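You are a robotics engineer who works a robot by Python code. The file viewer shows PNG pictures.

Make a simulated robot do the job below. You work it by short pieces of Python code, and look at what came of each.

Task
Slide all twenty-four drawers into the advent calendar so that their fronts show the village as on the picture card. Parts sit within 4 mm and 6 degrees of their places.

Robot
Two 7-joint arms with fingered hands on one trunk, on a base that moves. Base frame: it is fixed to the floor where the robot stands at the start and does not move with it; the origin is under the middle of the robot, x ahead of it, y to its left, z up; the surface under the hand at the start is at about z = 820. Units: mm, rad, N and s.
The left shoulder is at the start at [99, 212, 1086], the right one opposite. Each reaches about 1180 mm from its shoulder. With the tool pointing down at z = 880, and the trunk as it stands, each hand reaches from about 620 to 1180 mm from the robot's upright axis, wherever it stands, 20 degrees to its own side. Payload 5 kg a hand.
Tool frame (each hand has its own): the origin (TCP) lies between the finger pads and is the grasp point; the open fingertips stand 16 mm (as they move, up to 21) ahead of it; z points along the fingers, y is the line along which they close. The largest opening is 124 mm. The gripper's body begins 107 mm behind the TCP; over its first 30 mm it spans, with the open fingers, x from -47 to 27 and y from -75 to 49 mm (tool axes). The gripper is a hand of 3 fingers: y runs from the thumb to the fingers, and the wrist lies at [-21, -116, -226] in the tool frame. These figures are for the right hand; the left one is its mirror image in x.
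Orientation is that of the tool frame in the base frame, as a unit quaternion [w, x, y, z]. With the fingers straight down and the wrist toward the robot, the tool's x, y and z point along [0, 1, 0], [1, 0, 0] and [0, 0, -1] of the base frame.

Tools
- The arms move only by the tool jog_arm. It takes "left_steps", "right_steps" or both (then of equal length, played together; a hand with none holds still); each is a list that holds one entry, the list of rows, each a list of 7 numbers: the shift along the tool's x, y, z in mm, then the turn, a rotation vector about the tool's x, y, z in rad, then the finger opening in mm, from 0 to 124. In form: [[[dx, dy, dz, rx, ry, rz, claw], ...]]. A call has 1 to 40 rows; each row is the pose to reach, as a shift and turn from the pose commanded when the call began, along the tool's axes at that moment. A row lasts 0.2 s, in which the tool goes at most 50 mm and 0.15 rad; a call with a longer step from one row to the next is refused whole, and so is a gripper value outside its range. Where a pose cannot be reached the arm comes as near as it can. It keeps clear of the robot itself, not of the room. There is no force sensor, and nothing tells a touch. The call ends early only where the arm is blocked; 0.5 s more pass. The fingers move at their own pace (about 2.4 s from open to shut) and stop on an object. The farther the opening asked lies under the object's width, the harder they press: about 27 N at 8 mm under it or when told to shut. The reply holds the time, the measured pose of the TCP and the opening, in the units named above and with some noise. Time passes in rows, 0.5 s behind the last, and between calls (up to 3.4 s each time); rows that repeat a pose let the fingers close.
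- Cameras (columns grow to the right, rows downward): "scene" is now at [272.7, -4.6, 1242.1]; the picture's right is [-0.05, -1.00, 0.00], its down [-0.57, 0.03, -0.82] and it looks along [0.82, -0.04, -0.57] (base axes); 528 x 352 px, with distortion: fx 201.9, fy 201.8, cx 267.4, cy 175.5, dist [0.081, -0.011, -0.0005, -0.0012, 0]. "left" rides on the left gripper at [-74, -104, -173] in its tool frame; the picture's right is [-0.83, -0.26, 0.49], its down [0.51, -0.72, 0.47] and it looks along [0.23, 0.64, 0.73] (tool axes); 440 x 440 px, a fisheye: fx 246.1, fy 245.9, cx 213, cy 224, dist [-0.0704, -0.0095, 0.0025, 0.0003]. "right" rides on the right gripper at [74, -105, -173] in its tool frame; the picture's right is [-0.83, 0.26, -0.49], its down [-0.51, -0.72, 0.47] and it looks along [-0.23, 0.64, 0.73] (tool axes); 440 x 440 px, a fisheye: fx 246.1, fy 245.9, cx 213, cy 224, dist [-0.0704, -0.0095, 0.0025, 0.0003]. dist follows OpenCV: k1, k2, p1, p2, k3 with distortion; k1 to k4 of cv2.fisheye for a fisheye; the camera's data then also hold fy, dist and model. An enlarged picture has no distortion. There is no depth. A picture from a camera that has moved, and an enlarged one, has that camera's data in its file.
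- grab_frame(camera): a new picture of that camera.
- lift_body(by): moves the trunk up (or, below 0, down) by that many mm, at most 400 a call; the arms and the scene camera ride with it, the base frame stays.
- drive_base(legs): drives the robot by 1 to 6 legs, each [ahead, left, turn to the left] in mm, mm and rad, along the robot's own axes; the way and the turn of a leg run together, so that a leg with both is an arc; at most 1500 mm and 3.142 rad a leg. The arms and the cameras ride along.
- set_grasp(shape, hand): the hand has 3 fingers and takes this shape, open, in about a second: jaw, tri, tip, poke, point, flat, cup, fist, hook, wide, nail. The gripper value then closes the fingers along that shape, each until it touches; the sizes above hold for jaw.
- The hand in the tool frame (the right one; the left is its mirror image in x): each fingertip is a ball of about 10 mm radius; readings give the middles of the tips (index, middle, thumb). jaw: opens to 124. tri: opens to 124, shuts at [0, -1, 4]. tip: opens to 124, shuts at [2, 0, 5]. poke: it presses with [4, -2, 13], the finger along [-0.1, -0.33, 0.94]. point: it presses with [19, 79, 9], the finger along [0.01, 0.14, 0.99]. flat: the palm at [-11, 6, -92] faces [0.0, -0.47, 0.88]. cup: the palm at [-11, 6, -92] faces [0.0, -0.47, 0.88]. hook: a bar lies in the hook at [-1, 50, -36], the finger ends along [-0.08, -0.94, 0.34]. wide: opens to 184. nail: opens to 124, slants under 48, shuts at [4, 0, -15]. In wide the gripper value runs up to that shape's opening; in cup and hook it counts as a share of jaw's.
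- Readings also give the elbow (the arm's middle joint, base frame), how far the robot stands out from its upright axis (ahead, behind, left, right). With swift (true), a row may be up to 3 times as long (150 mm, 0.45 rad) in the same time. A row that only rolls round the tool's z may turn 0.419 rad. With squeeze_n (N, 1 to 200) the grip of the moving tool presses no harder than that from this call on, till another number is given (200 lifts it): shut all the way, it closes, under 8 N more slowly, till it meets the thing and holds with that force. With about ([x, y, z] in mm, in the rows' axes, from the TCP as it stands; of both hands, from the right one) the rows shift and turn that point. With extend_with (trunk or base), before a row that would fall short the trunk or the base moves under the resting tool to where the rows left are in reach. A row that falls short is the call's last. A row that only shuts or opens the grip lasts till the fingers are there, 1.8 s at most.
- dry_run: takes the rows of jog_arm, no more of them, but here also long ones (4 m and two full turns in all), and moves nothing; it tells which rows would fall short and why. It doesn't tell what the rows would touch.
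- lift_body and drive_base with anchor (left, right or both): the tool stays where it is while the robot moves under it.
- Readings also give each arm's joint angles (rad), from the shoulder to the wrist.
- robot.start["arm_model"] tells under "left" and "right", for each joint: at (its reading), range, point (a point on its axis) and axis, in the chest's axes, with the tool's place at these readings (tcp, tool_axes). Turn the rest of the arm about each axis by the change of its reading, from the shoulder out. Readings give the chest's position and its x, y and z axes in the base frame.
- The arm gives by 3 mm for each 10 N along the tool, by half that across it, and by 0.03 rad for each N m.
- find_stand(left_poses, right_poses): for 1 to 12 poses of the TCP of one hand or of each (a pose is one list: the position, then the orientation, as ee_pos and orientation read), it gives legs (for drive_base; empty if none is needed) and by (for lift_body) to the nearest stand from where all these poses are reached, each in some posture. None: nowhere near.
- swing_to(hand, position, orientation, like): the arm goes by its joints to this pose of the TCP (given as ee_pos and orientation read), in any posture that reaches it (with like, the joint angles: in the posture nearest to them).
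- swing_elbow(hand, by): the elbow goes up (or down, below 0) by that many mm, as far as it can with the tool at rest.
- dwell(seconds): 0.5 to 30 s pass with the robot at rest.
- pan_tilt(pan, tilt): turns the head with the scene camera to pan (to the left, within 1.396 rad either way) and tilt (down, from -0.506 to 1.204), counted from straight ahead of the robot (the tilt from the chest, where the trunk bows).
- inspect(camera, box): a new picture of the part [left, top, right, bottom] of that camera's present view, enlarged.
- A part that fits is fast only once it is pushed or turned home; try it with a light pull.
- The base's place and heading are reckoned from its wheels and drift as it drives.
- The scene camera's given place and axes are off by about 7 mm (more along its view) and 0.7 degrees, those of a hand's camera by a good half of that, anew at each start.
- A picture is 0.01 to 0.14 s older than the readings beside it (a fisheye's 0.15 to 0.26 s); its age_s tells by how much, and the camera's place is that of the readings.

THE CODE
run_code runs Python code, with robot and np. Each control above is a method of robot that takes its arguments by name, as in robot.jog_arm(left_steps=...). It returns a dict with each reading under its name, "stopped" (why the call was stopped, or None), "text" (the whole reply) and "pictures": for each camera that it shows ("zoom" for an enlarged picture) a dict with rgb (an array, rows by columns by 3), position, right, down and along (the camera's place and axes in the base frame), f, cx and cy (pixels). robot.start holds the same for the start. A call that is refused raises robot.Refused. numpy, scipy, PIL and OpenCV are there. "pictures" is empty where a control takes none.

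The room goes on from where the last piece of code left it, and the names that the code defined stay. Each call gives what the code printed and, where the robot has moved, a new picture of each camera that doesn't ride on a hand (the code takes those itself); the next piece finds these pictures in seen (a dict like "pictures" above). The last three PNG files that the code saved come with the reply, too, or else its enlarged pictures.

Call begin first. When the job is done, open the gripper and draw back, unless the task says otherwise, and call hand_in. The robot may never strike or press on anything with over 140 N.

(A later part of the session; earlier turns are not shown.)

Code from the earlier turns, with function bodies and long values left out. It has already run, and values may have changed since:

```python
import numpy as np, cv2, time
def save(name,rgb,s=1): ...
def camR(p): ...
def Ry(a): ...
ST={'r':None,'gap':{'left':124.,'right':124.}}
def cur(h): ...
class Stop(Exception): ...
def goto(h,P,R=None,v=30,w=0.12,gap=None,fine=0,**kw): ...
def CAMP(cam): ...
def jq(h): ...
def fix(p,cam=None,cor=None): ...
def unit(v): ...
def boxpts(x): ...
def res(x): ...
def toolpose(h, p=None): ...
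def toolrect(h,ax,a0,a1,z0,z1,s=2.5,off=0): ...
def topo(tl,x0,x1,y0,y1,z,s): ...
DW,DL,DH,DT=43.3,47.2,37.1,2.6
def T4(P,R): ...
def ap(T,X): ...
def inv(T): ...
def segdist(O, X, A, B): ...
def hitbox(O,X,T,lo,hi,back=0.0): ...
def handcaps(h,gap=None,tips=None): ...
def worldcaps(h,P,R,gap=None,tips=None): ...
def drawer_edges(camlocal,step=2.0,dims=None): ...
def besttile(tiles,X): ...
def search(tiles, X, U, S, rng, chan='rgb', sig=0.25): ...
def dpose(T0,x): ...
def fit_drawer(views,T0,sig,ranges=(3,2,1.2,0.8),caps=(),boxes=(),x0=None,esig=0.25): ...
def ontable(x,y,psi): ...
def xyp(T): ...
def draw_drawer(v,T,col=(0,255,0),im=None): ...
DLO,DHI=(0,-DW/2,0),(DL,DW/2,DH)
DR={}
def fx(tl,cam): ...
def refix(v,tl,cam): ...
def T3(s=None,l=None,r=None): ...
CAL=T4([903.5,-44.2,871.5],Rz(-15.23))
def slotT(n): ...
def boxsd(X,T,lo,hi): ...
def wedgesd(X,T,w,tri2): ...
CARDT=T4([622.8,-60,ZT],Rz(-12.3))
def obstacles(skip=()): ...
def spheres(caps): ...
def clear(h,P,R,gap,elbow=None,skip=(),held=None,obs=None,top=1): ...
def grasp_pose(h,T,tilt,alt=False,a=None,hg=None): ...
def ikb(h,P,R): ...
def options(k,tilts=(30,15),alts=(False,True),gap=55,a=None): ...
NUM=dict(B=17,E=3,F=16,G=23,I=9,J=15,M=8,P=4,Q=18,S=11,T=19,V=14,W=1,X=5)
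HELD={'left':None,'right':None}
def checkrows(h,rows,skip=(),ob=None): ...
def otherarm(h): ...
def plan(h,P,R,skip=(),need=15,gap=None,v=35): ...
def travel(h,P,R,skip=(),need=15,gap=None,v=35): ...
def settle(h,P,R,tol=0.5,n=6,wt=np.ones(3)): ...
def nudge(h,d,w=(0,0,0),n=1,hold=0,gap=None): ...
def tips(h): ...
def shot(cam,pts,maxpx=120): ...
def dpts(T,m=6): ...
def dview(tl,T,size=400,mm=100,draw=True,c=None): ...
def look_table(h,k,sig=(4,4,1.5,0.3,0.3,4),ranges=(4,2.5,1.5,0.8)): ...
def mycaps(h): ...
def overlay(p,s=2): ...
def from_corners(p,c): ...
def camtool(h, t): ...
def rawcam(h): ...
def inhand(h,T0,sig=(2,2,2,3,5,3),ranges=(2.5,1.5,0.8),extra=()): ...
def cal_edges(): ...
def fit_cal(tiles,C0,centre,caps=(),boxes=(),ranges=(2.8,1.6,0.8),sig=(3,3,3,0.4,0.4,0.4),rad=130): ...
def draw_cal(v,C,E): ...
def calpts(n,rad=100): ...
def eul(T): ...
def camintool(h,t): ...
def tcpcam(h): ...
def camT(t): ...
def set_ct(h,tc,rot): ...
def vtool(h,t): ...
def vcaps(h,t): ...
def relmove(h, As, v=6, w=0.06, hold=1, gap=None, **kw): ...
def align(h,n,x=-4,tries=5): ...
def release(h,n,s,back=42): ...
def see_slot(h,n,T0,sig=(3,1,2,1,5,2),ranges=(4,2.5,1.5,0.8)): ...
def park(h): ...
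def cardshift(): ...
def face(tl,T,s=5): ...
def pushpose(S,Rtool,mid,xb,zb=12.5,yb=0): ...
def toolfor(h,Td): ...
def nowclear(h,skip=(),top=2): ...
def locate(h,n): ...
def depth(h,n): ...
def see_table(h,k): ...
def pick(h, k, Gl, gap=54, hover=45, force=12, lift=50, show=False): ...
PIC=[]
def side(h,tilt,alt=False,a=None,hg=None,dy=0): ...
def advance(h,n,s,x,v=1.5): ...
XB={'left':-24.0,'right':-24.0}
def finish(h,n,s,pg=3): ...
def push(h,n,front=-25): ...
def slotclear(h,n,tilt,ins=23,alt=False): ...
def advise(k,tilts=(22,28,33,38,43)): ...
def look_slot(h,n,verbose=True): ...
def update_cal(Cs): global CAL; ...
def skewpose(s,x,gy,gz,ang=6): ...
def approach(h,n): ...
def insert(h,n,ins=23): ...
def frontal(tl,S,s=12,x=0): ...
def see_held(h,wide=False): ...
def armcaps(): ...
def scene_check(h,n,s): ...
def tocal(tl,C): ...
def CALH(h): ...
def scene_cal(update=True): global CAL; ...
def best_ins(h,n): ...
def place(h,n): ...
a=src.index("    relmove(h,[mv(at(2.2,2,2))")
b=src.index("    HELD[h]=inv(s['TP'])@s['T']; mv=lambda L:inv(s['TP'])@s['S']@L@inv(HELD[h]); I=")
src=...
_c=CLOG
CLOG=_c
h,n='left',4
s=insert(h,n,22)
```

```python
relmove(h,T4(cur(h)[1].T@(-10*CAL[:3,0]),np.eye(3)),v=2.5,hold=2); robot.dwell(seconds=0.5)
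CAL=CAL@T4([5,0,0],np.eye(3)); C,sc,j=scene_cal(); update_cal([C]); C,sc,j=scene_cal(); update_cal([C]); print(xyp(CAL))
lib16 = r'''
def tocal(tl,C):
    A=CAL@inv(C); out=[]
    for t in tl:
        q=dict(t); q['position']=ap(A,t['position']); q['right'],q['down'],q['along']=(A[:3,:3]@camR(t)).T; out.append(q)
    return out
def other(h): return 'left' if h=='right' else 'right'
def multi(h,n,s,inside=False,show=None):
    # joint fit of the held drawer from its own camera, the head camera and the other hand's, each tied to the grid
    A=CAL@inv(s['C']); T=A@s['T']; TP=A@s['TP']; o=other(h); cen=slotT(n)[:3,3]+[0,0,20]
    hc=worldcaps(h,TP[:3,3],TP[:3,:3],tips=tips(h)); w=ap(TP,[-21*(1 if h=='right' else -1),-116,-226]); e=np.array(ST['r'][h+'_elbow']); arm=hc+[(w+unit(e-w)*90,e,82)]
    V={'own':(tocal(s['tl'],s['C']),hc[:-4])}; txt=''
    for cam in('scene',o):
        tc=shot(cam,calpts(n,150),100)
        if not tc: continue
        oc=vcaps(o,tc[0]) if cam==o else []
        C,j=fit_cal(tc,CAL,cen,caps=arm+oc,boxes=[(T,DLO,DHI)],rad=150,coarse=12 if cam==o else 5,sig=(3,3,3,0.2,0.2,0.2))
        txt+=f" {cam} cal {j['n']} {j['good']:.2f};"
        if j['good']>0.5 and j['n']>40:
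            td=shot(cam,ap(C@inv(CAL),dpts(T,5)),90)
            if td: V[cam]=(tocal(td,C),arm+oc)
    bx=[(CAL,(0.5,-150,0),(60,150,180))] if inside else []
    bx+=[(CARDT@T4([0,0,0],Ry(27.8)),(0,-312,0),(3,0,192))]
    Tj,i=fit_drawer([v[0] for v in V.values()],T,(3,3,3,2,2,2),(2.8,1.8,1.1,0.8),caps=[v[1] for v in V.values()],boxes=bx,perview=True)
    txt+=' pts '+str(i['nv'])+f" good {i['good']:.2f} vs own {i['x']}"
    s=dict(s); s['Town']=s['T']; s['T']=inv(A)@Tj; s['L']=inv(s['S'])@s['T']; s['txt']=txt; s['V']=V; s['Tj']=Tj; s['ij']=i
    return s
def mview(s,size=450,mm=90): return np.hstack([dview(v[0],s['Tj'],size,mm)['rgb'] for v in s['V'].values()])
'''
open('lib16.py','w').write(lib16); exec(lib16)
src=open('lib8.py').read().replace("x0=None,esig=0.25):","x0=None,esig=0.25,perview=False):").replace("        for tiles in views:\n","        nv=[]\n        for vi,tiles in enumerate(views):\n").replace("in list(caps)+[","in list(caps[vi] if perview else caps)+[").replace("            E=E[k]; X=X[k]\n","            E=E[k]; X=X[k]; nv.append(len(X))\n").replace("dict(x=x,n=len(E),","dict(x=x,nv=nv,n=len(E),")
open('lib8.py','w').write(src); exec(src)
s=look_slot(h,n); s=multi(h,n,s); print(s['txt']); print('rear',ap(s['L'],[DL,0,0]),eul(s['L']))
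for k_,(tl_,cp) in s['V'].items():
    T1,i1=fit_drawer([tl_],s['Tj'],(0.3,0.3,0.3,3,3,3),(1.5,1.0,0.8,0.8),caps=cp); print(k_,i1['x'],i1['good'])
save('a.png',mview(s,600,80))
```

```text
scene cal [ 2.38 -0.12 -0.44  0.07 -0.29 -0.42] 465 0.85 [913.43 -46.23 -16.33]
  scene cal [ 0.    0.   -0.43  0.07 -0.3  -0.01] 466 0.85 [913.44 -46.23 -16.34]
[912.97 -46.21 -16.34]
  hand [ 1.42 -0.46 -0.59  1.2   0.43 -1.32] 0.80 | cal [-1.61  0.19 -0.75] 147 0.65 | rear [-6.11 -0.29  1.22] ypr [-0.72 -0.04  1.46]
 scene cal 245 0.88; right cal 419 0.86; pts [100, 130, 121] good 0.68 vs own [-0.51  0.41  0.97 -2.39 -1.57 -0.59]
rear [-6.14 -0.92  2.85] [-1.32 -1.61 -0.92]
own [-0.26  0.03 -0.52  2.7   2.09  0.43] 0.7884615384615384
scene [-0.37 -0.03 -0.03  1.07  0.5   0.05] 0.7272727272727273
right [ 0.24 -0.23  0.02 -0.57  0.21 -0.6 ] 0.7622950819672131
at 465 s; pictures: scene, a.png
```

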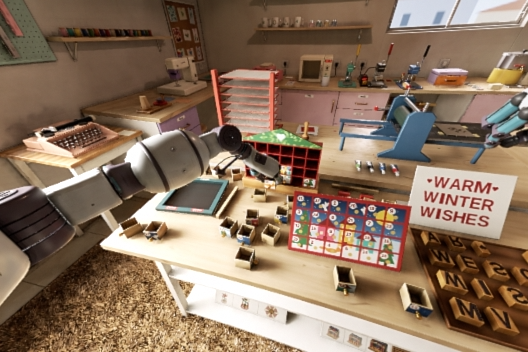

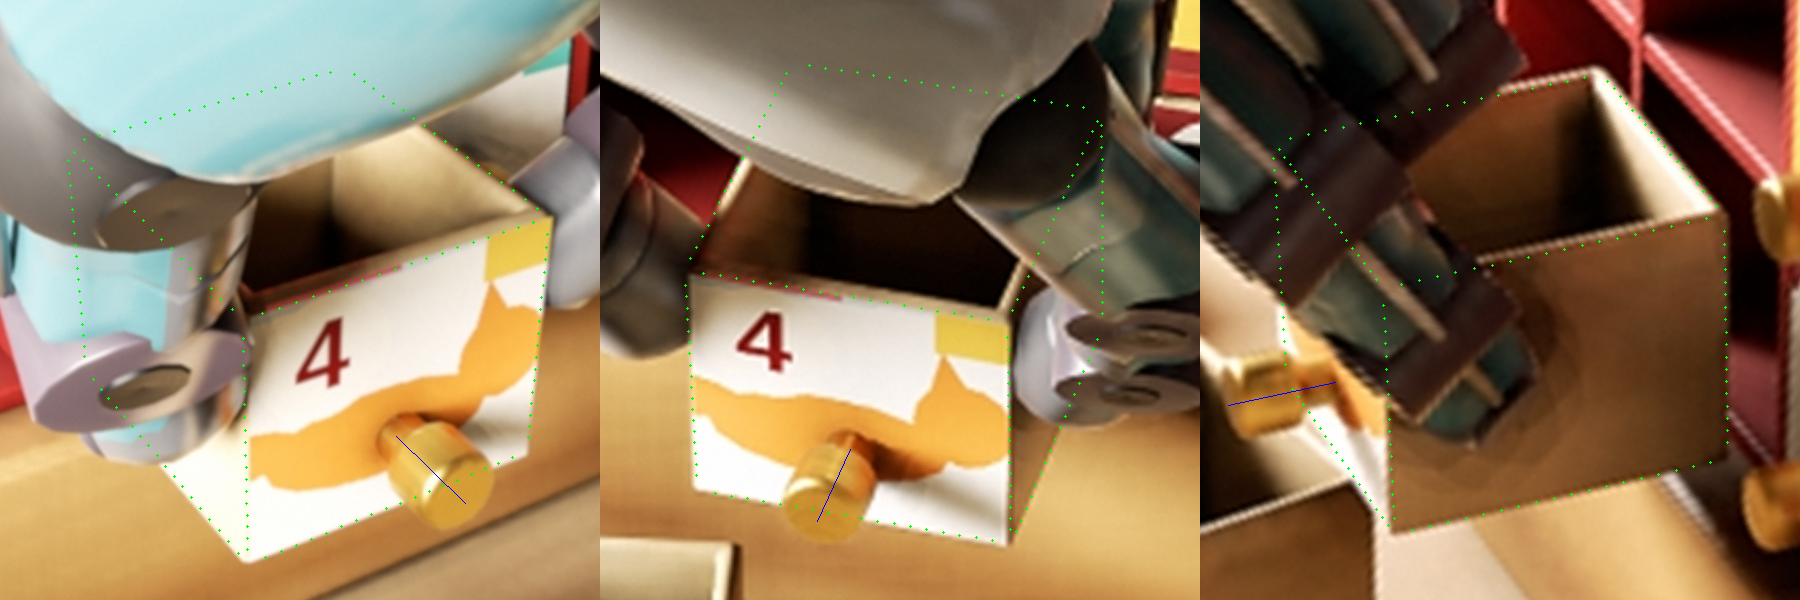

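```python
src=open('lib8.py').read().replace("perview=False):","perview=False,vw=None):").replace("A.append((E,Y,N,wt))","A.append((E,Y,N,wt*(vw[vi] if vw else 1)))").replace("good=(wt>0.15)&","good=(wt>0.1)&"); open('lib8.py','w').write(src); exec(src)
src=open('lib16.py').read().replace("perview=True)","perview=True,vw=[0.4,1,1])").replace("vs own","shift"); open('lib16.py','w').write(src); exec(src)
lib17 = r'''
def look3(h,n,inside=False):
    robot.dwell(seconds=0.5); tl=shot(h,dpts(T4(*cur(h))@HELD[h],9),150); TP=vtool(h,tl[0]); T=TP@HELD[h]
    tc=shot(h,calpts(n,105),200); C,j=fit_cal(tc,CALH(h),slotT(n)[:3,3]+[0,0,20],caps=vcaps(h,tl[0]),boxes=[(T,DLO,DHI)])
    s=multi(h,n,dict(T=T,C=C,S=C@slotT(n),j=j,TP=TP,tl=tl),inside); s['cx']=ap(inv(CALH(h))@C,slotT(n)[:3,3])
    s['txt']=f"own cal {j['x'][:3]} {j['n']} {j['good']:.2f};"+s['txt']
    if j['good']<0.45 or j['n']<40 or s['ij']['good']<0.45 or len(s['V'])<2 or np.abs(s['ij']['x'][:3]).max()>4.5:
        print('POOR FIT',s['txt']); save('a.png',mview(s)); raise Stop()
    HELD[h]=inv(TP)@s['T']; return s
def backoff(h,s,d=9): relmove(h,T4(s['TP'][:3,:3].T@(-d*s['S'][:3,0]),np.eye(3)),v=2)
def insert(h,n,ins=23):
    sg=1 if h=='right' else -1; K=np.array([DL,sg*DW/2,0]); tgt=np.array([-4,sg*20.95,1.9]); cx=[]; I=np.eye(3)
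    for it in range(5):
        s=look3(h,n); k=ap(s['L'],K); a=eul(s['L']); cx.append(s['cx'][0])
        print(f"  corner err {k-tgt} ypr {a} | {s['txt']}")
        rot=np.abs(a-[-6*sg,-6,0]).max()>1.2
        if it>0 and not rot and np.abs((k-tgt)[1:]).max()<1.0 and -2<(k-tgt)[0]<2: break
        Lt=skewpose(sg,-4,1.9,1.9) if rot else T4(tgt-k,I)@s['L']
        mv=lambda L:inv(s['TP'])@s['S']@L@inv(HELD[h])
        relmove(h,[mv(T4([-6,0,0],I)@Lt),mv(Lt)],v=3.01,w=0.03)
    else: print('NO ALIGN'); raise Stop()
    mv=lambda L:inv(s['TP'])@s['S']@L@inv(HELD[h]); Rl=s['L'][:3,:3]; c0=np.mean(cx)
    at=lambda x,gy,gz:T4(np.array([x,sg*(22.85-gy),gz])-Rl@K,Rl)
    relmove(h,[mv(at(2.4,1.8,1.8)),mv(at(3.4,0.6,0.6)),mv(at(7.5,1.0,0.9))],v=1.6,hold=1)
    s=look3(h,n,True); k=ap(s['L'],K); far=ap(s['L'],[DL,-sg*DW/2,DH]); dc=s['cx'][0]-c0
    print(f"  entered? corner {k} far {far} ypr {eul(s['L'])} cal moved {dc:.1f} | {s['txt']}")
    if k[0]<5.0 or dc>3: print('DID NOT ENTER'); save('a.png',mview(s)); backoff(h,s); raise Stop()
    mv=lambda L:inv(s['TP'])@s['S']@L@inv(HELD[h])
    relmove(h,mv(T4([4.5-DL,sg*0.3,0.9],I)),v=1.6,w=0.035,hold=1)
    s=look3(h,n,True); rear=ap(s['L'],[DL,0,0]); dc=s['cx'][0]-c0; a=eul(s['L']); xs=ap(s['L'],[[DL,y,z] for y in(-DW/2,DW/2) for z in(0,DH)])[:,0]
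    print(f"  straight: rear {rear} corners x {xs} ypr {a} cal moved {dc:.1f} | {s['txt']}")
    if xs.min()<1.7 or dc>3 or np.abs(a).max()>3: print('NOT IN'); save('a.png',mview(s)); backoff(h,s); raise Stop()
    Rl=s['L'][:3,:3] if np.abs(a).max()<1.2 else I
    relmove(h,inv(s['TP'])@s['S']@T4(np.array([ins,0,1.2])-Rl@[DL,0,0]+(Rl@[1,0,0]-[1,0,0])*ins/2,Rl)@inv(HELD[h]),v=2.5,hold=1)
    TP,S,C,j,tc=locate(h,n); L=inv(S)@TP@HELD[h]; rear=ap(L,[DL,0,0]); dc=ap(inv(CALH(h))@C,slotT(n)[:3,3])[0]-c0; print(f'  carried: rear {rear} cal moved {dc:.1f}')
    s.update(TP=TP,S=S,C=C,L=L,T=TP@HELD[h])
    if rear[0]<ins-4: print('SHORT'); raise Stop()
    return s
def best_ins(h,n):
    for ins in(24,23,22,21,20,19):
        P,R=toolfor(h,CAL@slotT(n)@T4([ins-DL,0,1.2],np.eye(3))); c=clear(h,P,R,49)
        if c[0]>=2.5: break
    print('  ins',ins,c); return ins
def place(h,n):
    ins=best_ins(h,n); approach(h,n); s=insert(h,n,ins); finish(h,n,s); save('a.png',np.hstack(PIC))
'''
open('lib17.py','w').write(lib17); exec(lib17)
HELD[h]=inv(s['TP'])@s['T']; backoff(h,s,8)
P,R=toolfor(h,CALH(h)@slotT(n)@skewpose(-1,-16,2,3)); goto(h,P,R,v=6,w=0.05); relmove(h,T4(R.T@CAL[:3,0]*6,np.eye(3)),v=3)
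t=time.time(); s=insert(h,n,22); finish(h,n,s); save('a.png',np.hstack(PIC)); print(time.time()-t)
```

```text
corner err [-6.53  1.19  1.64] ypr [ 6.56 -5.47 -0.03] | own cal [-1.06 -1.56 -0.63] 151 0.60; scene cal 239 0.92; right cal 436 0.90; pts [105, 137, 121] good 0.64 shift [-1.27  0.29 -0.28 -0.52 -1.18  0.59]
  corner err [ 0.25 -0.7  -1.24] ypr [ 5.83 -5.37  0.36] | own cal [-1.1  -1.23  0.01] 147 0.64; scene cal 240 0.89; right cal 418 0.87; pts [103, 132, 122] good 0.62 shift [ 0.62 -0.29  0.04  0.37  0.   -0.64]
  corner err [-0.19 -0.08  0.07] ypr [ 6.3  -5.45  0.2 ] | own cal [-1.48 -0.53 -0.22] 147 0.62; scene cal 240 0.89; right cal 414 0.87; pts [106, 135, 122] good 0.62 shift [-0.4   0.13 -0.04 -0.14 -0.17  0.4 ]
  entered? corner [  6.85 -21.51   1.3 ] far [-1.49 20.78 38.63] ypr [ 7.33 -4.41  0.45] cal moved 1.0 | own cal [-0.19 -0.68 -1.5 ] 145 0.62; scene cal 245 0.87; right cal 361 0.85; pts [106, 138, 82] good 0.65 shift [-0.82  0.52  0.12  0.48  1.14  0.99]
  straight: rear [ 4.07 -0.48 -0.03] corners x [4.38 4.79 3.77 4.17] ypr [0.82 0.63 0.09] cal moved 0.1 | own cal [-0.7  -1.13 -0.92] 136 0.66; scene cal 248 0.91; right cal 348 0.84; pts [106, 148, 65] good 0.72 shift [ 0.7  -0.47 -0.35  0.03  1.36  0.83]
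  carried: rear [21.66  0.69  0.91] cal moved -0.7
  depth of 4: front [-1.1   0.71  0.  ] yaw -0.3 score 48/66 cal [-0.92 -0.15  0.32] 0.64
  DONE 4 -1.1 xb -19.8 clear (3.3, 'knob12') tips [ -3.3   3.9   5.2   2.  -11.9   4.1]
102.91827440261841
at 496 s; pictures: scene, a.png
```

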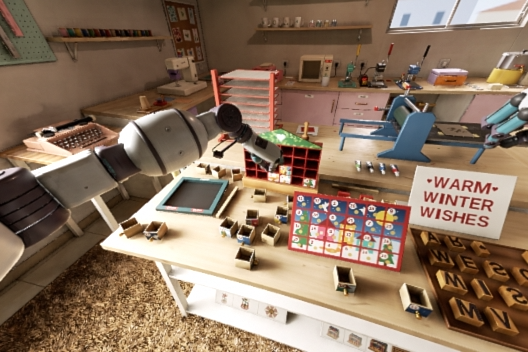

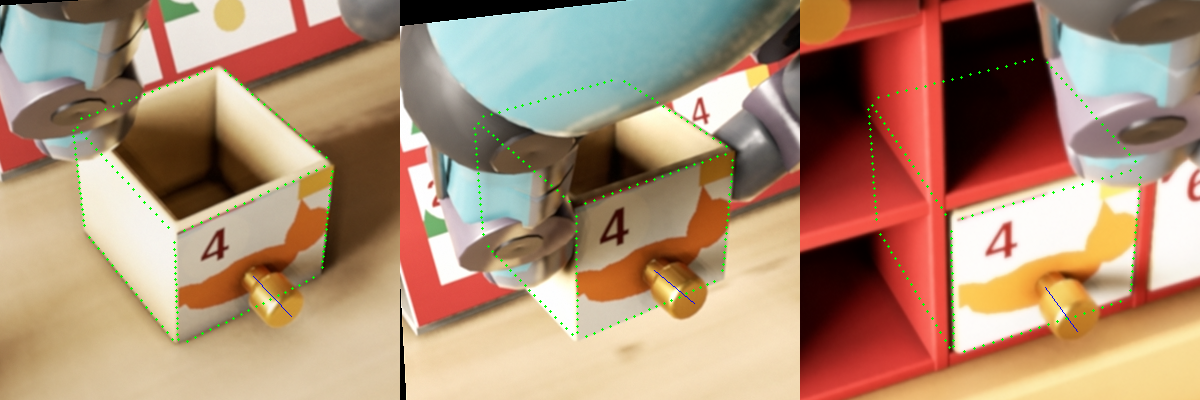

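```python
src=open('lib13.py').read().replace("TP,S,C,j,tc=locate(h,n); A2=pushpose(S,Rt,mid,xb)","TP,S,C,j,tc=locate(h,n); mid=np.array(tips(h))[[0,2]].mean(0); A2=pushpose(S,Rt,mid,xb)").replace("def place(h,n,ins=23):\n    approach(h,n); s=insert(h,n,ins); finish(h,n,s); save('a.png',np.hstack(PIC))\n","")
src=src.replace("    for it in range(3):\n        TP,S,C,j,tc=locate(h,n); Rt","    for it in range(3):\n        TP,S,C,j,tc=locate(h,n); mid=np.array(tips(h))[[0,2]].mean(0); Rt")
open('lib13.py','w').write(src); exec(src)
for k in 'QESBAMG': advise(k,(26,32,38))
```

```text
Q 18 left [(26, 0.34, (69.8, 'card'), (3.6, 'knob12')), (32, 0.3, (69.4, 'dS'), (3.6, 'knob12')), (38, 0.27, (68.5, 'dS'), (3.6, 'knob12'))]
Q 18 right [(26, 0.07, (68.9, 'card'), (2.9, 'knob12')), (32, 0.04, (69.0, 'card'), (2.9, 'knob12')), (38, 0.01, (69.1, 'card'), (2.9, 'knob12'))]
E 3 left [(26, 0.24, (16.7, 'dG'), (2.9, 'knob24')), (32, 0.26, (17.5, 'dG'), (2.9, 'knob24')), (38, 0.25, (17.5, 'dG'), (2.9, 'knob24'))]
E 3 right [(26, 0.7, (16.6, 'dG'), (3.6, 'knob24')), (32, 0.71, (12.4, 'card'), (3.6, 'knob24')), (38, 0.69, (3.9, 'card'), (3.6, 'knob24'))]
S 11 left [(26, 0.48, (2.8, 'tray'), (41.1, 'knob24')), (32, 0.49, (2.8, 'tray'), (41.0, 'knob24')), (38, 0.47, (2.8, 'tray'), (40.9, 'knob24'))]
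S 11 right [(26, 0.09, (3.3, 'tray'), (40.7, 'knob24')), (32, 0.05, (3.3, 'tray'), (40.7, 'knob24')), (38, 0.03, (3.3, 'tray'), (40.6, 'knob24'))]
B 17 left [(26, 0.71, (16.1, 'dA'), (29.4, 'knob24')), (32, 0.66, (17.0, 'dA'), (29.3, 'knob24')), (38, 0.62, (17.8, 'dA'), (29.1, 'knob24'))]
B 17 right [(26, 0.39, (15.5, 'dA'), (29.4, 'knob24')), (32, 0.39, (16.1, 'dA'), (29.3, 'knob24')), (38, 0.39, (16.6, 'dA'), (29.1, 'knob24'))]
A 20 left [(26, 0.42, (34.8, 'dB'), (68.9, 'knob24')), (32, 0.45, (35.7, 'dB'), (68.9, 'knob24')), (38, 0.42, (36.4, 'dB'), (68.9, 'knob24'))]
A 20 right []
M 8 left [(26, 0.8, (16.9, 'back'), (3.6, 'knob24')), (32, 0.83, (16.5, 'back'), (3.6, 'knob24')), (38, 0.82, (15.4, 'chase'), (3.6, 'knob24'))]
M 8 right []
G 23 left [(26, 0.51, (-0.8, 'dF'), (68.9, 'knob12')), (32, 0.47, (0.3, 'dF'), (64.7, 'card')), (38, 0.43, (0.9, 'dF'), (54.5, 'card'))]
G 23 right [(26, 0.44, (-2.8, 'dF'), (65.9, 'knob12')), (32, 0.41, (-1.9, 'dF'), (61.5, 'card')), (38, 0.38, (-1.1, 'dF'), (52.1, 'card'))]
at 496 s; pictures: none, as the robot has not moved
```

```python
def do(h,k,tilt,**kw):
    pick(h,k,side(h,tilt,dy=kw.pop('dy',0)),**kw); place(h,NUM[k])
do('left','Q',30)
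```

```text
travel (25.1, 'knob24')
  table Q: [-1.86  0.83  1.61 -0.14 -0.63 -0.02] 199 0.73
  clear at grasp [(15.3, 'table'), (69.4, 'dS')]
  lifted: gap 40.8 40.8 fit [-0.64  1.39  1.22  1.32  0.79  0.17] 0.89 ypr [-7.09  0.66  1.5 ] tips [  6.95 -29.77  25.9    7.26  29.77  27.05]
  ins 24 (3.2, 'knob12')
  travel (25.8, 'knob12')
  corner err [-7.3   0.19 -0.79] ypr [ 5.69 -5.7  -2.39] | own cal [-0.95 -0.84 -1.24] 191 0.71; scene cal 189 0.92; right cal 403 0.84; pts [96, 106, 119] good 0.76 shift [-1.1   0.63  0.34 -2.42  0.25 -0.55]
  corner err [-0.44 -1.12  0.91] ypr [ 5.17 -6.29 -0.21] | own cal [-2.01 -0.22 -1.91] 197 0.73; scene cal 172 0.88; right cal 374 0.89; pts [96, 92, 116] good 0.72 shift [-0.14 -0.17  0.11 -0.39 -0.3  -0.88]
  corner err [1.23 1.03 1.12] ypr [ 5.11 -6.82  0.14] | own cal [-1.05 -0.77 -2.26] 194 0.72; scene cal 181 0.89; right cal 375 0.89; pts [98, 94, 118] good 0.71 shift [ 0.56 -0.44  0.28  0.36 -0.38  0.02]
  corner err [-0.8  -1.07 -1.22] ypr [ 4.94 -6.54  0.44] | own cal [-1.67 -2.55 -1.45] 208 0.69; scene cal 174 0.94; right cal 379 0.91; pts [98, 93, 114] good 0.70 shift [-0.05  0.21 -0.04  0.33  0.2  -0.1 ]
  corner err [0.03 0.44 0.2 ] ypr [ 4.85 -6.66  0.33] | own cal [-0.78 -0.98 -1.26] 197 0.72; scene cal 177 0.90; right cal 377 0.90; pts [98, 93, 114] good 0.72 shift [-0.01  0.02  0.12 -0.17 -0.03 -0.14]
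  entered? corner [  6.76 -21.67   1.38] far [-0.54 20.81 38.7 ] ypr [ 4.2  -6.37  0.6 ] cal moved 0.1 | own cal [-1.22 -0.97 -0.56] 207 0.68; scene cal 194 0.88; right cal 327 0.95; pts [98, 93, 80] good 0.80 shift [-0.49  0.08  0.34  0.23  0.08 -0.55]
  straight: rear [ 4.   -1.17  0.32] corners x [4.13 4.08 3.87 3.82] ypr [ 0.35 -0.07 -0.69] cal moved 1.4 | own cal [ 0.1  -0.83  0.3 ] 190 0.79; scene cal 233 0.83; right cal 282 0.87; pts [98, 142, 65] good 0.67 shift [ 0.09  0.15 -0.49 -0.54 -0.19  0.65]
  carried: rear [24.31 -0.17  1.32] cal moved 1.0
  depth of 18: front [-1.6   0.27 -0.  ] yaw -1.6 score 50/75 cal [ 0.   -0.47 -0.55] 0.70
  DONE 18 -1.6 xb -19.8 clear (12.7, 'cal') tips [ -3.9   5.5   4.7  -0.5 -11.2   4.2]
at 549 s; pictures: scene, a.png
```

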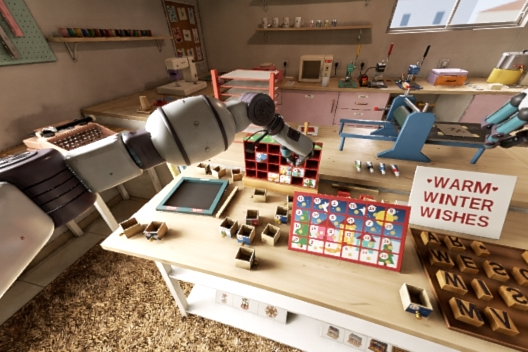

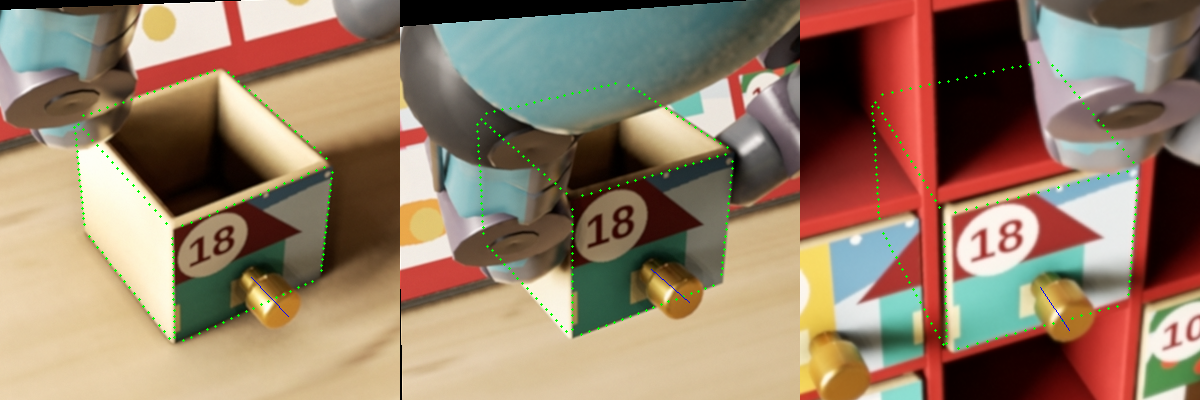

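```python
XB['left']=-19.1
src=open('lib17.py').read().replace("if rot else T4(tgt-k,I)@s['L']","if rot else T4((tgt-k)*(1 if it==0 else 0.6),I)@s['L']").replace("max()>1.2\n        if it>0 and not rot and np.abs((k-tgt)[1:]).max()<1.0","max()>1.5\n        if it>0 and not rot and np.abs((k-tgt)[1:]).max()<1.15")
open('lib17.py','w').write(src); exec(src)
do('left','E',32)
```

```text
travel (40.5, 'dE')
  table E: [-2.59  0.25  1.    0.39  1.26  0.05] 207 0.80
  clear at grasp [(14.9, 'table'), (17.3, 'dG')]
  lifted: gap 39.5 39.5 fit [ 0.24  1.17 -0.38  0.91  0.42  0.33] 0.92 ypr [74.36  1.76  1.4 ] tips [  6.98 -30.11  27.75   7.31  30.11  28.68]
  ins 24 (5.1, 'knob24')
  travel (22.4, 'dG')
  corner err [-6.5   0.68  2.63] ypr [ 5.31 -6.37 -2.29] | own cal [-1.68  0.65 -0.82] 106 0.71; scene cal 296 0.91; right cal 353 0.92; pts [103, 111, 133] good 0.63 shift [-2.65  1.13  0.34 -2.8  -1.15 -0.26]
  corner err [ 0.92 -1.    0.76] ypr [ 5.65 -6.99  0.05] | own cal [-0.14 -1.82 -0.97] 106 0.75; scene cal 288 0.92; right cal 353 0.87; pts [99, 108, 127] good 0.61 shift [ 1.28 -1.06  0.65  0.16 -0.19 -0.55]
  entered? corner [  6.95 -21.99   2.84] far [-2.85 20.52 39.56] ypr [ 5.22 -9.12  0.12] cal moved -0.9 | own cal [-1.56 -0.97 -1.02] 126 0.63; scene cal 292 0.90; right cal 342 0.93; pts [98, 107, 103] good 0.60 shift [ 0.14  0.08  1.16  0.19 -1.98 -0.37]
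  straight: rear [ 4.34 -0.3   1.47] corners x [4.31 3.64 4.37 3.7 ] ypr [-0.09 -1.03  0.83] cal moved -0.2 | own cal [-0.9  -0.7  -0.38] 98 0.73; scene cal 297 0.89; right cal 346 0.87; pts [106, 136, 77] good 0.64 shift [-0.02 -0.32  0.8   1.12 -1.12 -0.58]
  carried: rear [25.01 -1.37  1.36] cal moved -0.6
  depth of 3: front [-0.45  0.13 -0.  ] yaw -0.4 score 51/73 cal [-1.66 -0.32  0.88] 0.70
  DONE 3 -0.5 xb -19.1 clear (10.1, 'knob24') tips [-3.   6.7  5.9  1.1 -9.2  4.2]
at 597 s; pictures: scene, a.png
```

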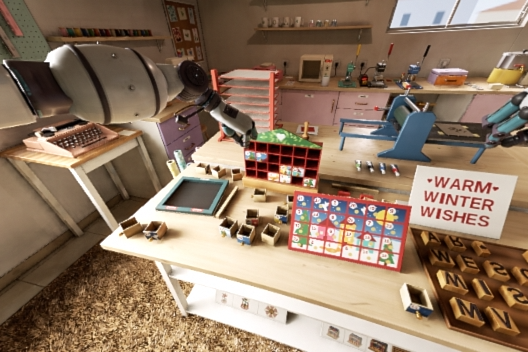

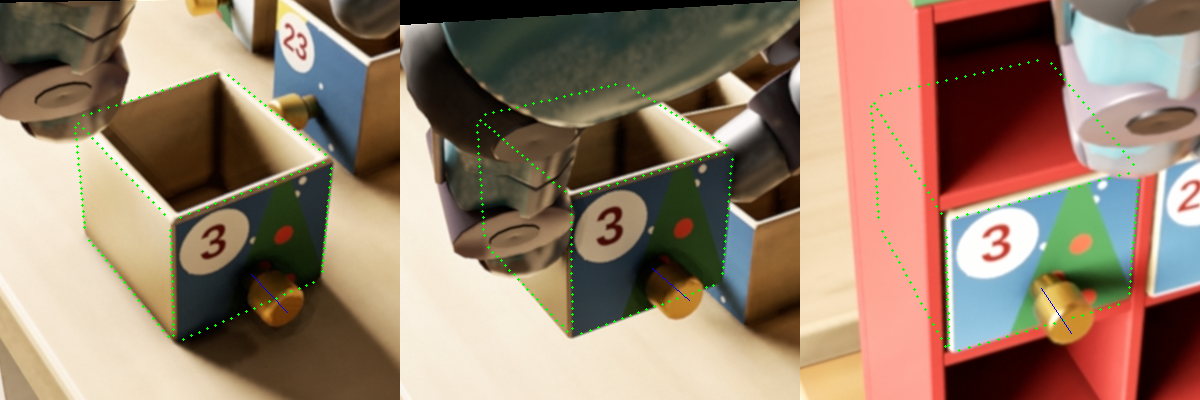

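```python
print(park('left')); robot.dwell(seconds=0.5)
C,sc,j=scene_cal()
def remap(keys,cam='scene',show=True):
    ims=[]; caps=armcaps() if cam=='scene' else vcaps(cam,fix(CAMP(cam),cam))
    for k in keys:
        tl=shot(cam,dpts(DR[k],10),90); bx=[(DR[j],DLO,DHI) for j in DR if j!=k]+[(CARDT@T4([0,0,0],Ry(27.8)),(0,-312,0),(3,0,192))]
        T,i=fit_drawer([tl],DR[k],[5,5,0.02,0.02,0.02,5],caps=caps,boxes=bx); print(k,NUM.get(k),xyp(T),i['x'][[0,1,5]],i['n'],round(i['good'],2))
        if i['good']>0.55 and i['n']>100: DR[k]=ontable(*xyp(T))
        ims.append(dview(tl,T,220,90)['rgb'])
    if show: save('a.png',np.hstack(ims))
remap('FGHIJL')
def tight(k,hands=('left','right'),tilts=(32,38,44)):
    ob=obstacles(('d'+k,'k'+k,'table')); res=[]
    for h in hands:
        for tilt in tilts:
            for a in(6.5,9):
                for dy in(-1.2,0,1.2):
                    A=DR[k]@side(h,tilt,a=a,dy=dy); c=clear(h,A[:3,3],A[:3,:3],52,obs=ob); res.append((c,h,tilt,a,dy))
    res.sort(reverse=True); print(k,res[:5])
for k in 'GFJ': tight(k)
```

```text
(66.3, 'cal')
  scene cal [-0.05 -0.02 -0.41  0.09 -0.38  0.04] 728 0.83 [913.51 -46.24 -16.3 ]
F 16 [680.78 144.69 -24.23] [0.54 0.3  0.02] 226 0.86
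G 23 [647.23  79.99 -17.65] [ 0.64  0.11 -0.18] 227 0.88
H None [688.67 -19.6  151.27] [-0.7  -0.3  -0.12] 234 0.76
I 9 [733.3  -43.51 -13.74] [ 0.43  0.02 -0.19] 227 0.8
J 15 [719.01  57.95  -2.14] [-0.46  0.09 -0.32] 218 0.76
L 13 [866.06  56.62 -95.46] [0.13 0.13 0.15] 234 0.84
G [((4.2, 'dF'), 'left', 44, 6.5, -1.2), ((3.7, 'dF'), 'left', 38, 6.5, -1.2), ((3.1, 'dF'), 'left', 44, 6.5, 0), ((2.9, 'dF'), 'left', 38, 6.5, 0), ((2.8, 'dF'), 'left', 32, 6.5, -1.2)]
F [((-6.0, 'dG'), 'right', 32, 6.5, 1.2), ((-6.2, 'dG'), 'right', 32, 9, 1.2), ((-6.3, 'dG'), 'left', 44, 6.5, 1.2), ((-6.3, 'dG'), 'left', 38, 6.5, 1.2), ((-6.4, 'dG'), 'left', 32, 6.5, 1.2)]
J [((-6.7, 'dF'), 'right', 32, 9, -1.2), ((-7.0, 'dF'), 'right', 32, 9, 0), ((-7.2, 'dF'), 'left', 32, 9, -1.2), ((-7.4, 'dF'), 'right', 32, 9, 1.2), ((-7.6, 'dF'), 'left', 32, 9, 0)]
at 605 s; pictures: scene, a.png
```

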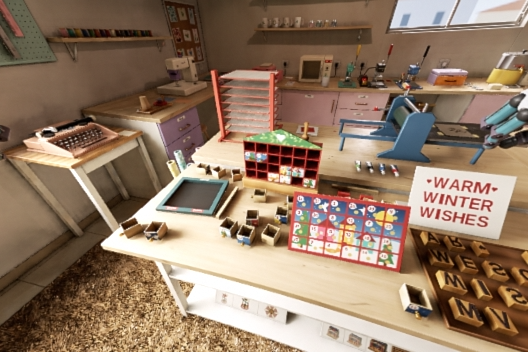

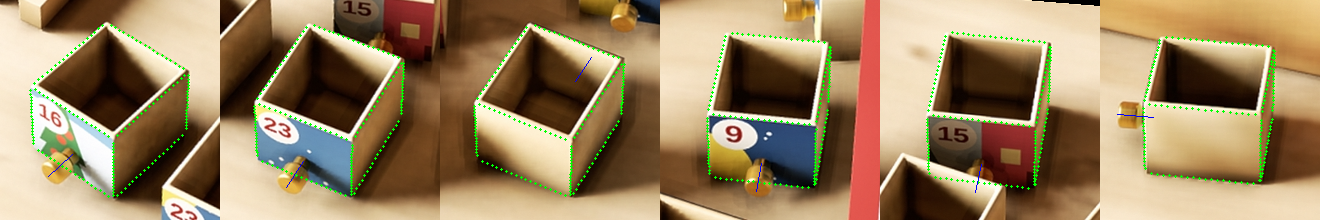

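```python
pick('left','G',side('left',40,a=8.5,dy=-0.5),gap=52); place('left',23)
```

```text
travel (40.3, 'dG')
  table G: [-3.59  2.49  0.89 -0.02 -0.41  1.1 ] 223 0.74
  clear at grasp [(2.7, 'dF'), (14.2, 'dH')]
  lifted: gap 40.0 40.0 fit [-1.94  0.67  0.99  0.38  0.23  0.59] 0.91 ypr [-15.51  -0.64   0.68] tips [  7.08 -29.81  26.88   6.59  29.81  28.56]
  ins 24 (5.3, 'cal')
  travel (28.2, 'cal')
  corner err [-5.57 -0.71  2.81] ypr [ 5.36 -5.01 -1.68] | own cal [-1.45 -1.76 -0.85] 219 0.79; scene cal 119 0.88; right cal 263 0.89; pts [102, 36, 127] good 0.72 shift [-1.01  0.53  0.17 -1.78  0.98 -1.01]
  corner err [-0.32 -0.18 -0.26] ypr [ 5.86 -5.83  0.46] | own cal [-0.82 -2.49 -0.98] 223 0.81; scene cal 111 0.94; right cal 260 0.89; pts [102, 38, 119] good 0.71 shift [ 0.02  0.11  0.12  0.14  0.1  -0.11]
  entered? corner [  5.33 -20.2    1.  ] far [-3.93 21.47 38.81] ypr [ 6.57 -6.69  1.29] cal moved -0.4 | own cal [-1.53 -0.86 -1.34] 219 0.80; scene cal 127 0.88; right cal 240 0.84; pts [105, 43, 96] good 0.68 shift [-0.9   0.52  0.61  0.93 -0.84  0.72]
  straight: rear [ 3.94 -0.74 -0.77] corners x [3.82 5.65 4.05 5.88] ypr [-0.31  2.82 -0.09] cal moved -0.9 | own cal [-2.16 -0.89 -0.86] 212 0.81; scene cal 200 0.92; right cal 195 0.91; pts [106, 102, 65] good 0.80 shift [-0.55 -0.03 -1.02  0.02  2.54 -0.34]
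  carried: rear [23.25 -0.47  0.78] cal moved -0.9
  depth of 23: front [-0.01 -0.07 -0.  ] yaw -0.4 score 61/73 cal [-1.24 -0.77 -0.32] 0.75
  DONE 23 -0.0 xb -19.1 clear (13.1, 'cal') tips [ -3.8   4.9   5.2   1.6 -10.    3.8]
at 652 s; pictures: scene, a.png
```

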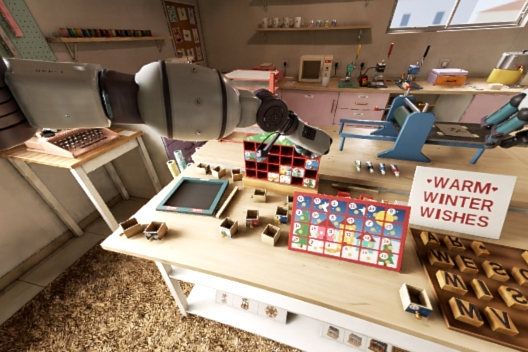

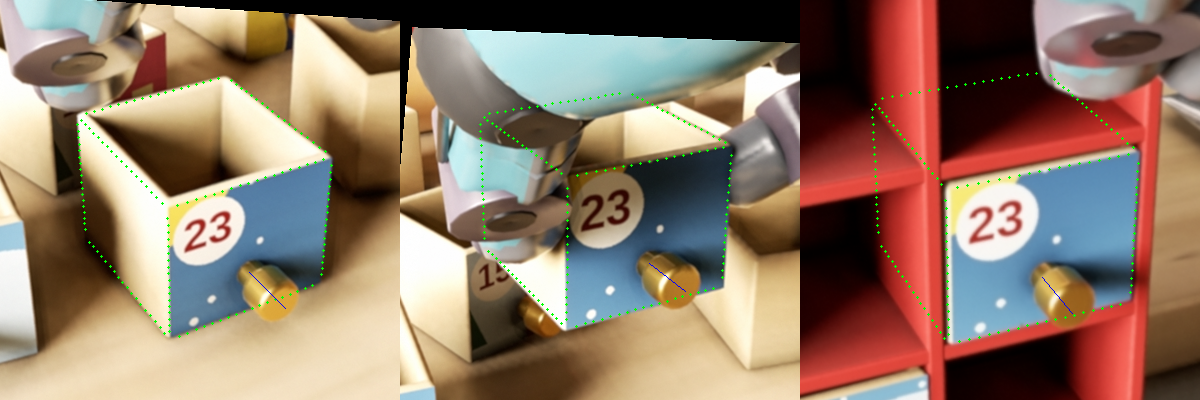

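```python
advise('F',(32,36,40))
do('left','F',36)
```

```text
F 16 left [(32, 0.61, (42.2, 'strip'), (3.1, 'knob23')), (36, 0.59, (42.2, 'strip'), (3.6, 'knob18')), (40, 0.56, (42.3, 'strip'), (3.6, 'knob18'))]
F 16 right [(32, 0.57, (42.7, 'kJ'), (2.9, 'knob18')), (36, 0.55, (42.7, 'kJ'), (2.9, 'knob18')), (40, 0.54, (42.7, 'strip'), (2.9, 'knob18'))]
  travel (24.1, 'card')
  table F: [-4.05  1.82  1.27 -0.51 -0.64  0.55] 221 0.75
  clear at grasp [(15.5, 'table'), (42.2, 'strip')]
  lifted: gap 40.5 40.5 fit [-0.07  0.43  0.51  0.63  0.2  -1.34] 0.82 ypr [-24.88  -0.32   0.64] tips [  5.64 -29.51  26.61   4.34  29.51  28.73]
  ins 24 (4.0, 'knob18')
NO PLAN (-4.699999999999999, (15.3, 'knob23'), 0.49777308622127414) 31.3 17.3
Traceback (most recent call last):
  File "code73", line 3, in <module>
    do('left','F',36)
    ~~^^^^^^^^^^^^^^^
  File "code69", line 3, in do
    pick(h,k,side(h,tilt,dy=kw.pop('dy',0)),**kw); place(h,NUM[k])
                                                   ~~~~~^^^^^^^^^^
Stop
at 666 s; pictures: scene, 1669_zoom.png, 1673_zoom.png, 1680_zoom.png
```

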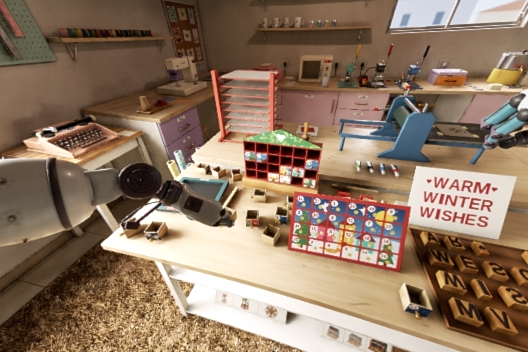

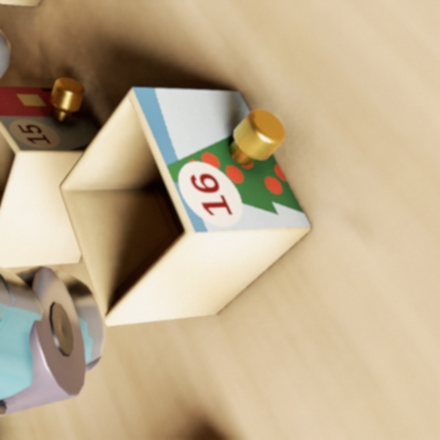

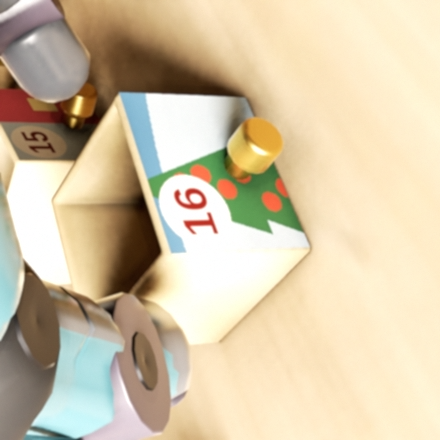

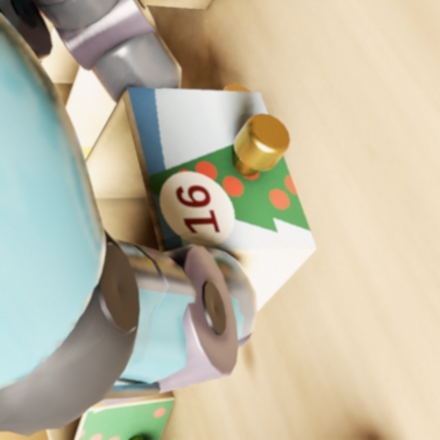

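```python
src=open('lib10.py').read().replace("        cands.append([(a,R0),(b,R),(P,R)])\n","""        cands.append([(a,R0),(b,R),(P,R)])
        if ap(inv(CAL),P)[0]>-110 or ap(inv(CAL),P0)[0]>-110:
            a2=a-CAL[:3,0]*(35 if ap(inv(CAL),P0)[0]>-110 else 0); b2=b-CAL[:3,0]*(35 if ap(inv(CAL),P)[0]>-110 else 0); cands.append([(a2,R0),(b2,R),(P,R)])
""")
open('lib10.py','w').write(src); exec(src)
src=open('lib14.py').read().replace("v=30,need=20))","v=30,need=17))"); a=src.index("def insert"); src=src[:a]; open('lib14.py','w').write(src); exec(src)
place('left',16)
```

```text
ins 24 (4.0, 'knob18')
  travel (17.3, 'knob23')
  corner err [-7.37  0.85  1.76] ypr [ 6.41 -4.64 -0.17] | own cal [-2.67 -1.3  -2.13] 188 0.71; scene cal 82 0.96; right cal 271 0.93; pts [102, 51, 120] good 0.71 shift [-2.24  1.7   1.   -0.21  0.99  0.77]
  corner err [ 0.09  0.59 -0.49] ypr [ 6.5  -4.36 -0.1 ] | own cal [-1.84 -1.64 -1.74] 189 0.70; scene cal 85 0.94; right cal 262 0.92; pts [103, 53, 120] good 0.74 shift [ 0.06  0.   -0.29  0.11  0.31  0.11]
  corner err [-0.63  1.37  0.21] ypr [ 6.3  -6.13 -0.4 ] | own cal [-0.31  0.02 -1.6 ] 186 0.76; scene cal 82 0.96; right cal 268 0.94; pts [102, 43, 119] good 0.75 shift [ 0.06  0.02  0.13 -0.07 -0.2  -0.1 ]
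  corner err [ 0.07 -0.09  0.46] ypr [ 6.35 -6.36 -0.62] | own cal [-1.06 -0.77 -0.01] 190 0.74; scene cal 83 0.96; right cal 266 0.92; pts [103, 42, 119] good 0.73 shift [-0.   -0.03  0.1  -0.23 -0.2  -0.  ]
  entered? corner [  7.76 -21.53   0.81] far [-1.   21.36 37.34] ypr [ 6.73 -5.75 -0.5 ] cal moved 0.2 | own cal [-1.36 -0.92 -0.12] 192 0.74; scene cal 96 0.95; right cal 234 0.90; pts [102, 46, 80] good 0.71 shift [-0.68  0.8   0.06  0.09  0.36  0.26]
  straight: rear [3.29 0.48 0.38] corners x [3.11 3.16 3.47 3.52] ypr [-0.48  0.09  1.01] cal moved 0.5 | own cal [-0.99 -0.7  -0.84] 176 0.78; scene cal 124 0.87; right cal 218 0.89; pts [104, 96, 68] good 0.78 shift [-0.21 -0.16  0.02  0.58  0.33 -0.32]
  carried: rear [24.67 -0.16  0.98] cal moved -0.7
  depth of 16: front [-0.32 -0.5  -0.  ] yaw -0.8 score 58/85 cal [-0.01 -0.64  0.61] 0.74
  DONE 16 -0.3 xb -19.1 clear (11.0, 'knob23') tips [-3.8  8.7  6.2  0.2 -7.3  3.8]
at 702 s; pictures: scene, a.png
```

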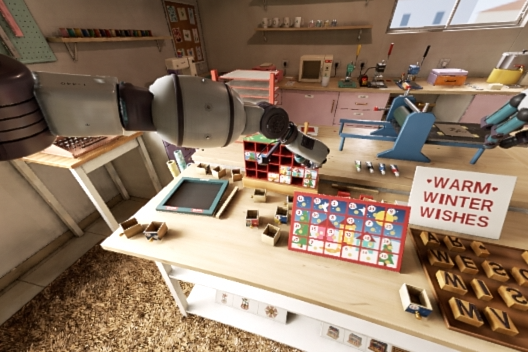

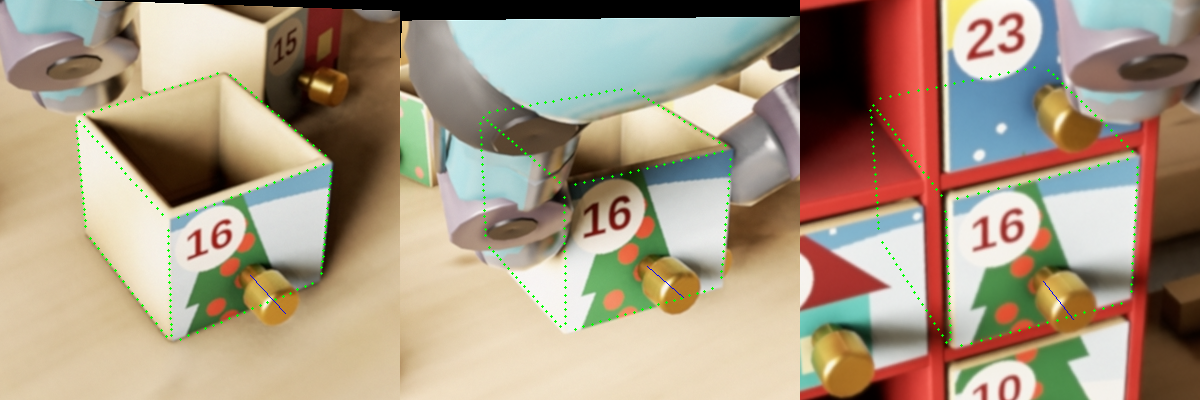

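```python
advise('J',(32,38))
pick('left','J',side('left',38,a=10.5)); place('left',15)
```

```text
J 15 left [(32, 0.57, (5.9, 'dH'), (-2.1, 'knob3')), (38, 0.53, (3.5, 'dH'), (-0.1, 'knob3'))]
J 15 right [(32, 0.61, (6.1, 'dH'), (2.7, 'knob3')), (38, 0.56, (4.0, 'dH'), (4.5, 'knob3'))]
  travel (40.5, 'dJ')
  table J: [-3.65  1.63  1.76 -0.16 -0.38  1.04] 225 0.73
  clear at grasp [(4.2, 'dH'), (15.3, 'table')]
  lifted: gap 38.1 38.3 fit [ 0.43  1.04 -0.34  1.11  1.05 -0.82] 0.88 ypr [-1.67  0.66  1.09] tips [  8.8  -29.55  27.89   8.2   29.55  27.07]
  ins 21 (3.2, 'knob3')
  travel (17.3, 'knob24')
  corner err [-7.11 -2.17  3.55] ypr [ 3.84 -6.61 -2.71] | own cal [-0.76 -1.7  -1.72] 168 0.68; scene cal 325 0.90; right cal 409 0.82; pts [103, 46, 131] good 0.75 shift [-0.7  -0.31  0.23 -2.69 -0.56 -2.11]
  corner err [-0.32  0.71 -1.36] ypr [ 6.69 -3.07  0.53] | own cal [-2.54 -1.13 -1.35] 168 0.68; scene cal 301 0.89; right cal 399 0.86; pts [107, 51, 124] good 0.77 shift [-1.31  0.56 -0.44  0.28  1.67  0.48]
  corner err [ 0.3   1.51 -0.44] ypr [ 6.54 -5.43  0.32] | own cal [-2.69 -2.28 -1.7 ] 170 0.69; scene cal 316 0.88; right cal 401 0.86; pts [109, 46, 127] good 0.68 shift [ 0.02  0.01 -0.2   0.26  0.28  0.56]
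  corner err [ 0.26  0.59 -0.28] ypr [ 6.23 -5.66  1.18] | own cal [-1.78 -2.28 -0.77] 172 0.72; scene cal 316 0.87; right cal 401 0.86; pts [106, 45, 127] good 0.72 shift [ 0.19  0.03  0.46  0.8  -0.19 -0.24]
  entered? corner [  6.21 -21.39   1.72] far [-2.93 20.82 38.96] ypr [ 6.6  -6.47  0.5 ] cal moved -0.4 | own cal [-2.26 -0.61  0.38] 184 0.64; scene cal 316 0.88; right cal 381 0.85; pts [104, 44, 102] good 0.76 shift [ 0.17  0.53 -0.02 -0.48 -0.26  0.39]
  straight: rear [ 5.62 -0.36  0.78] corners x [5.75 4.56 5.49 4.3 ] ypr [ 0.34 -1.84  0.  ] cal moved 0.2 | own cal [-1.32 -1.77 -1.24] 165 0.74; scene cal 315 0.90; right cal 388 0.77; pts [105, 56, 73] good 0.80 shift [ 0.61 -0.34  0.21 -0.14 -0.96  0.15]
  carried: rear [20.35 -0.14  1.85] cal moved 0.2
  depth of 15: front [-0.23 -0.74 -0.  ] yaw -0.5 score 52/72 cal [ 0.52  0.03 -0.89] 0.71
  DONE 15 -0.2 xb -19.1 clear (9.9, 'knob24') tips [ -4.1   5.4   4.8  -0.4 -11.    3.8]
at 748 s; pictures: scene, a.png
```

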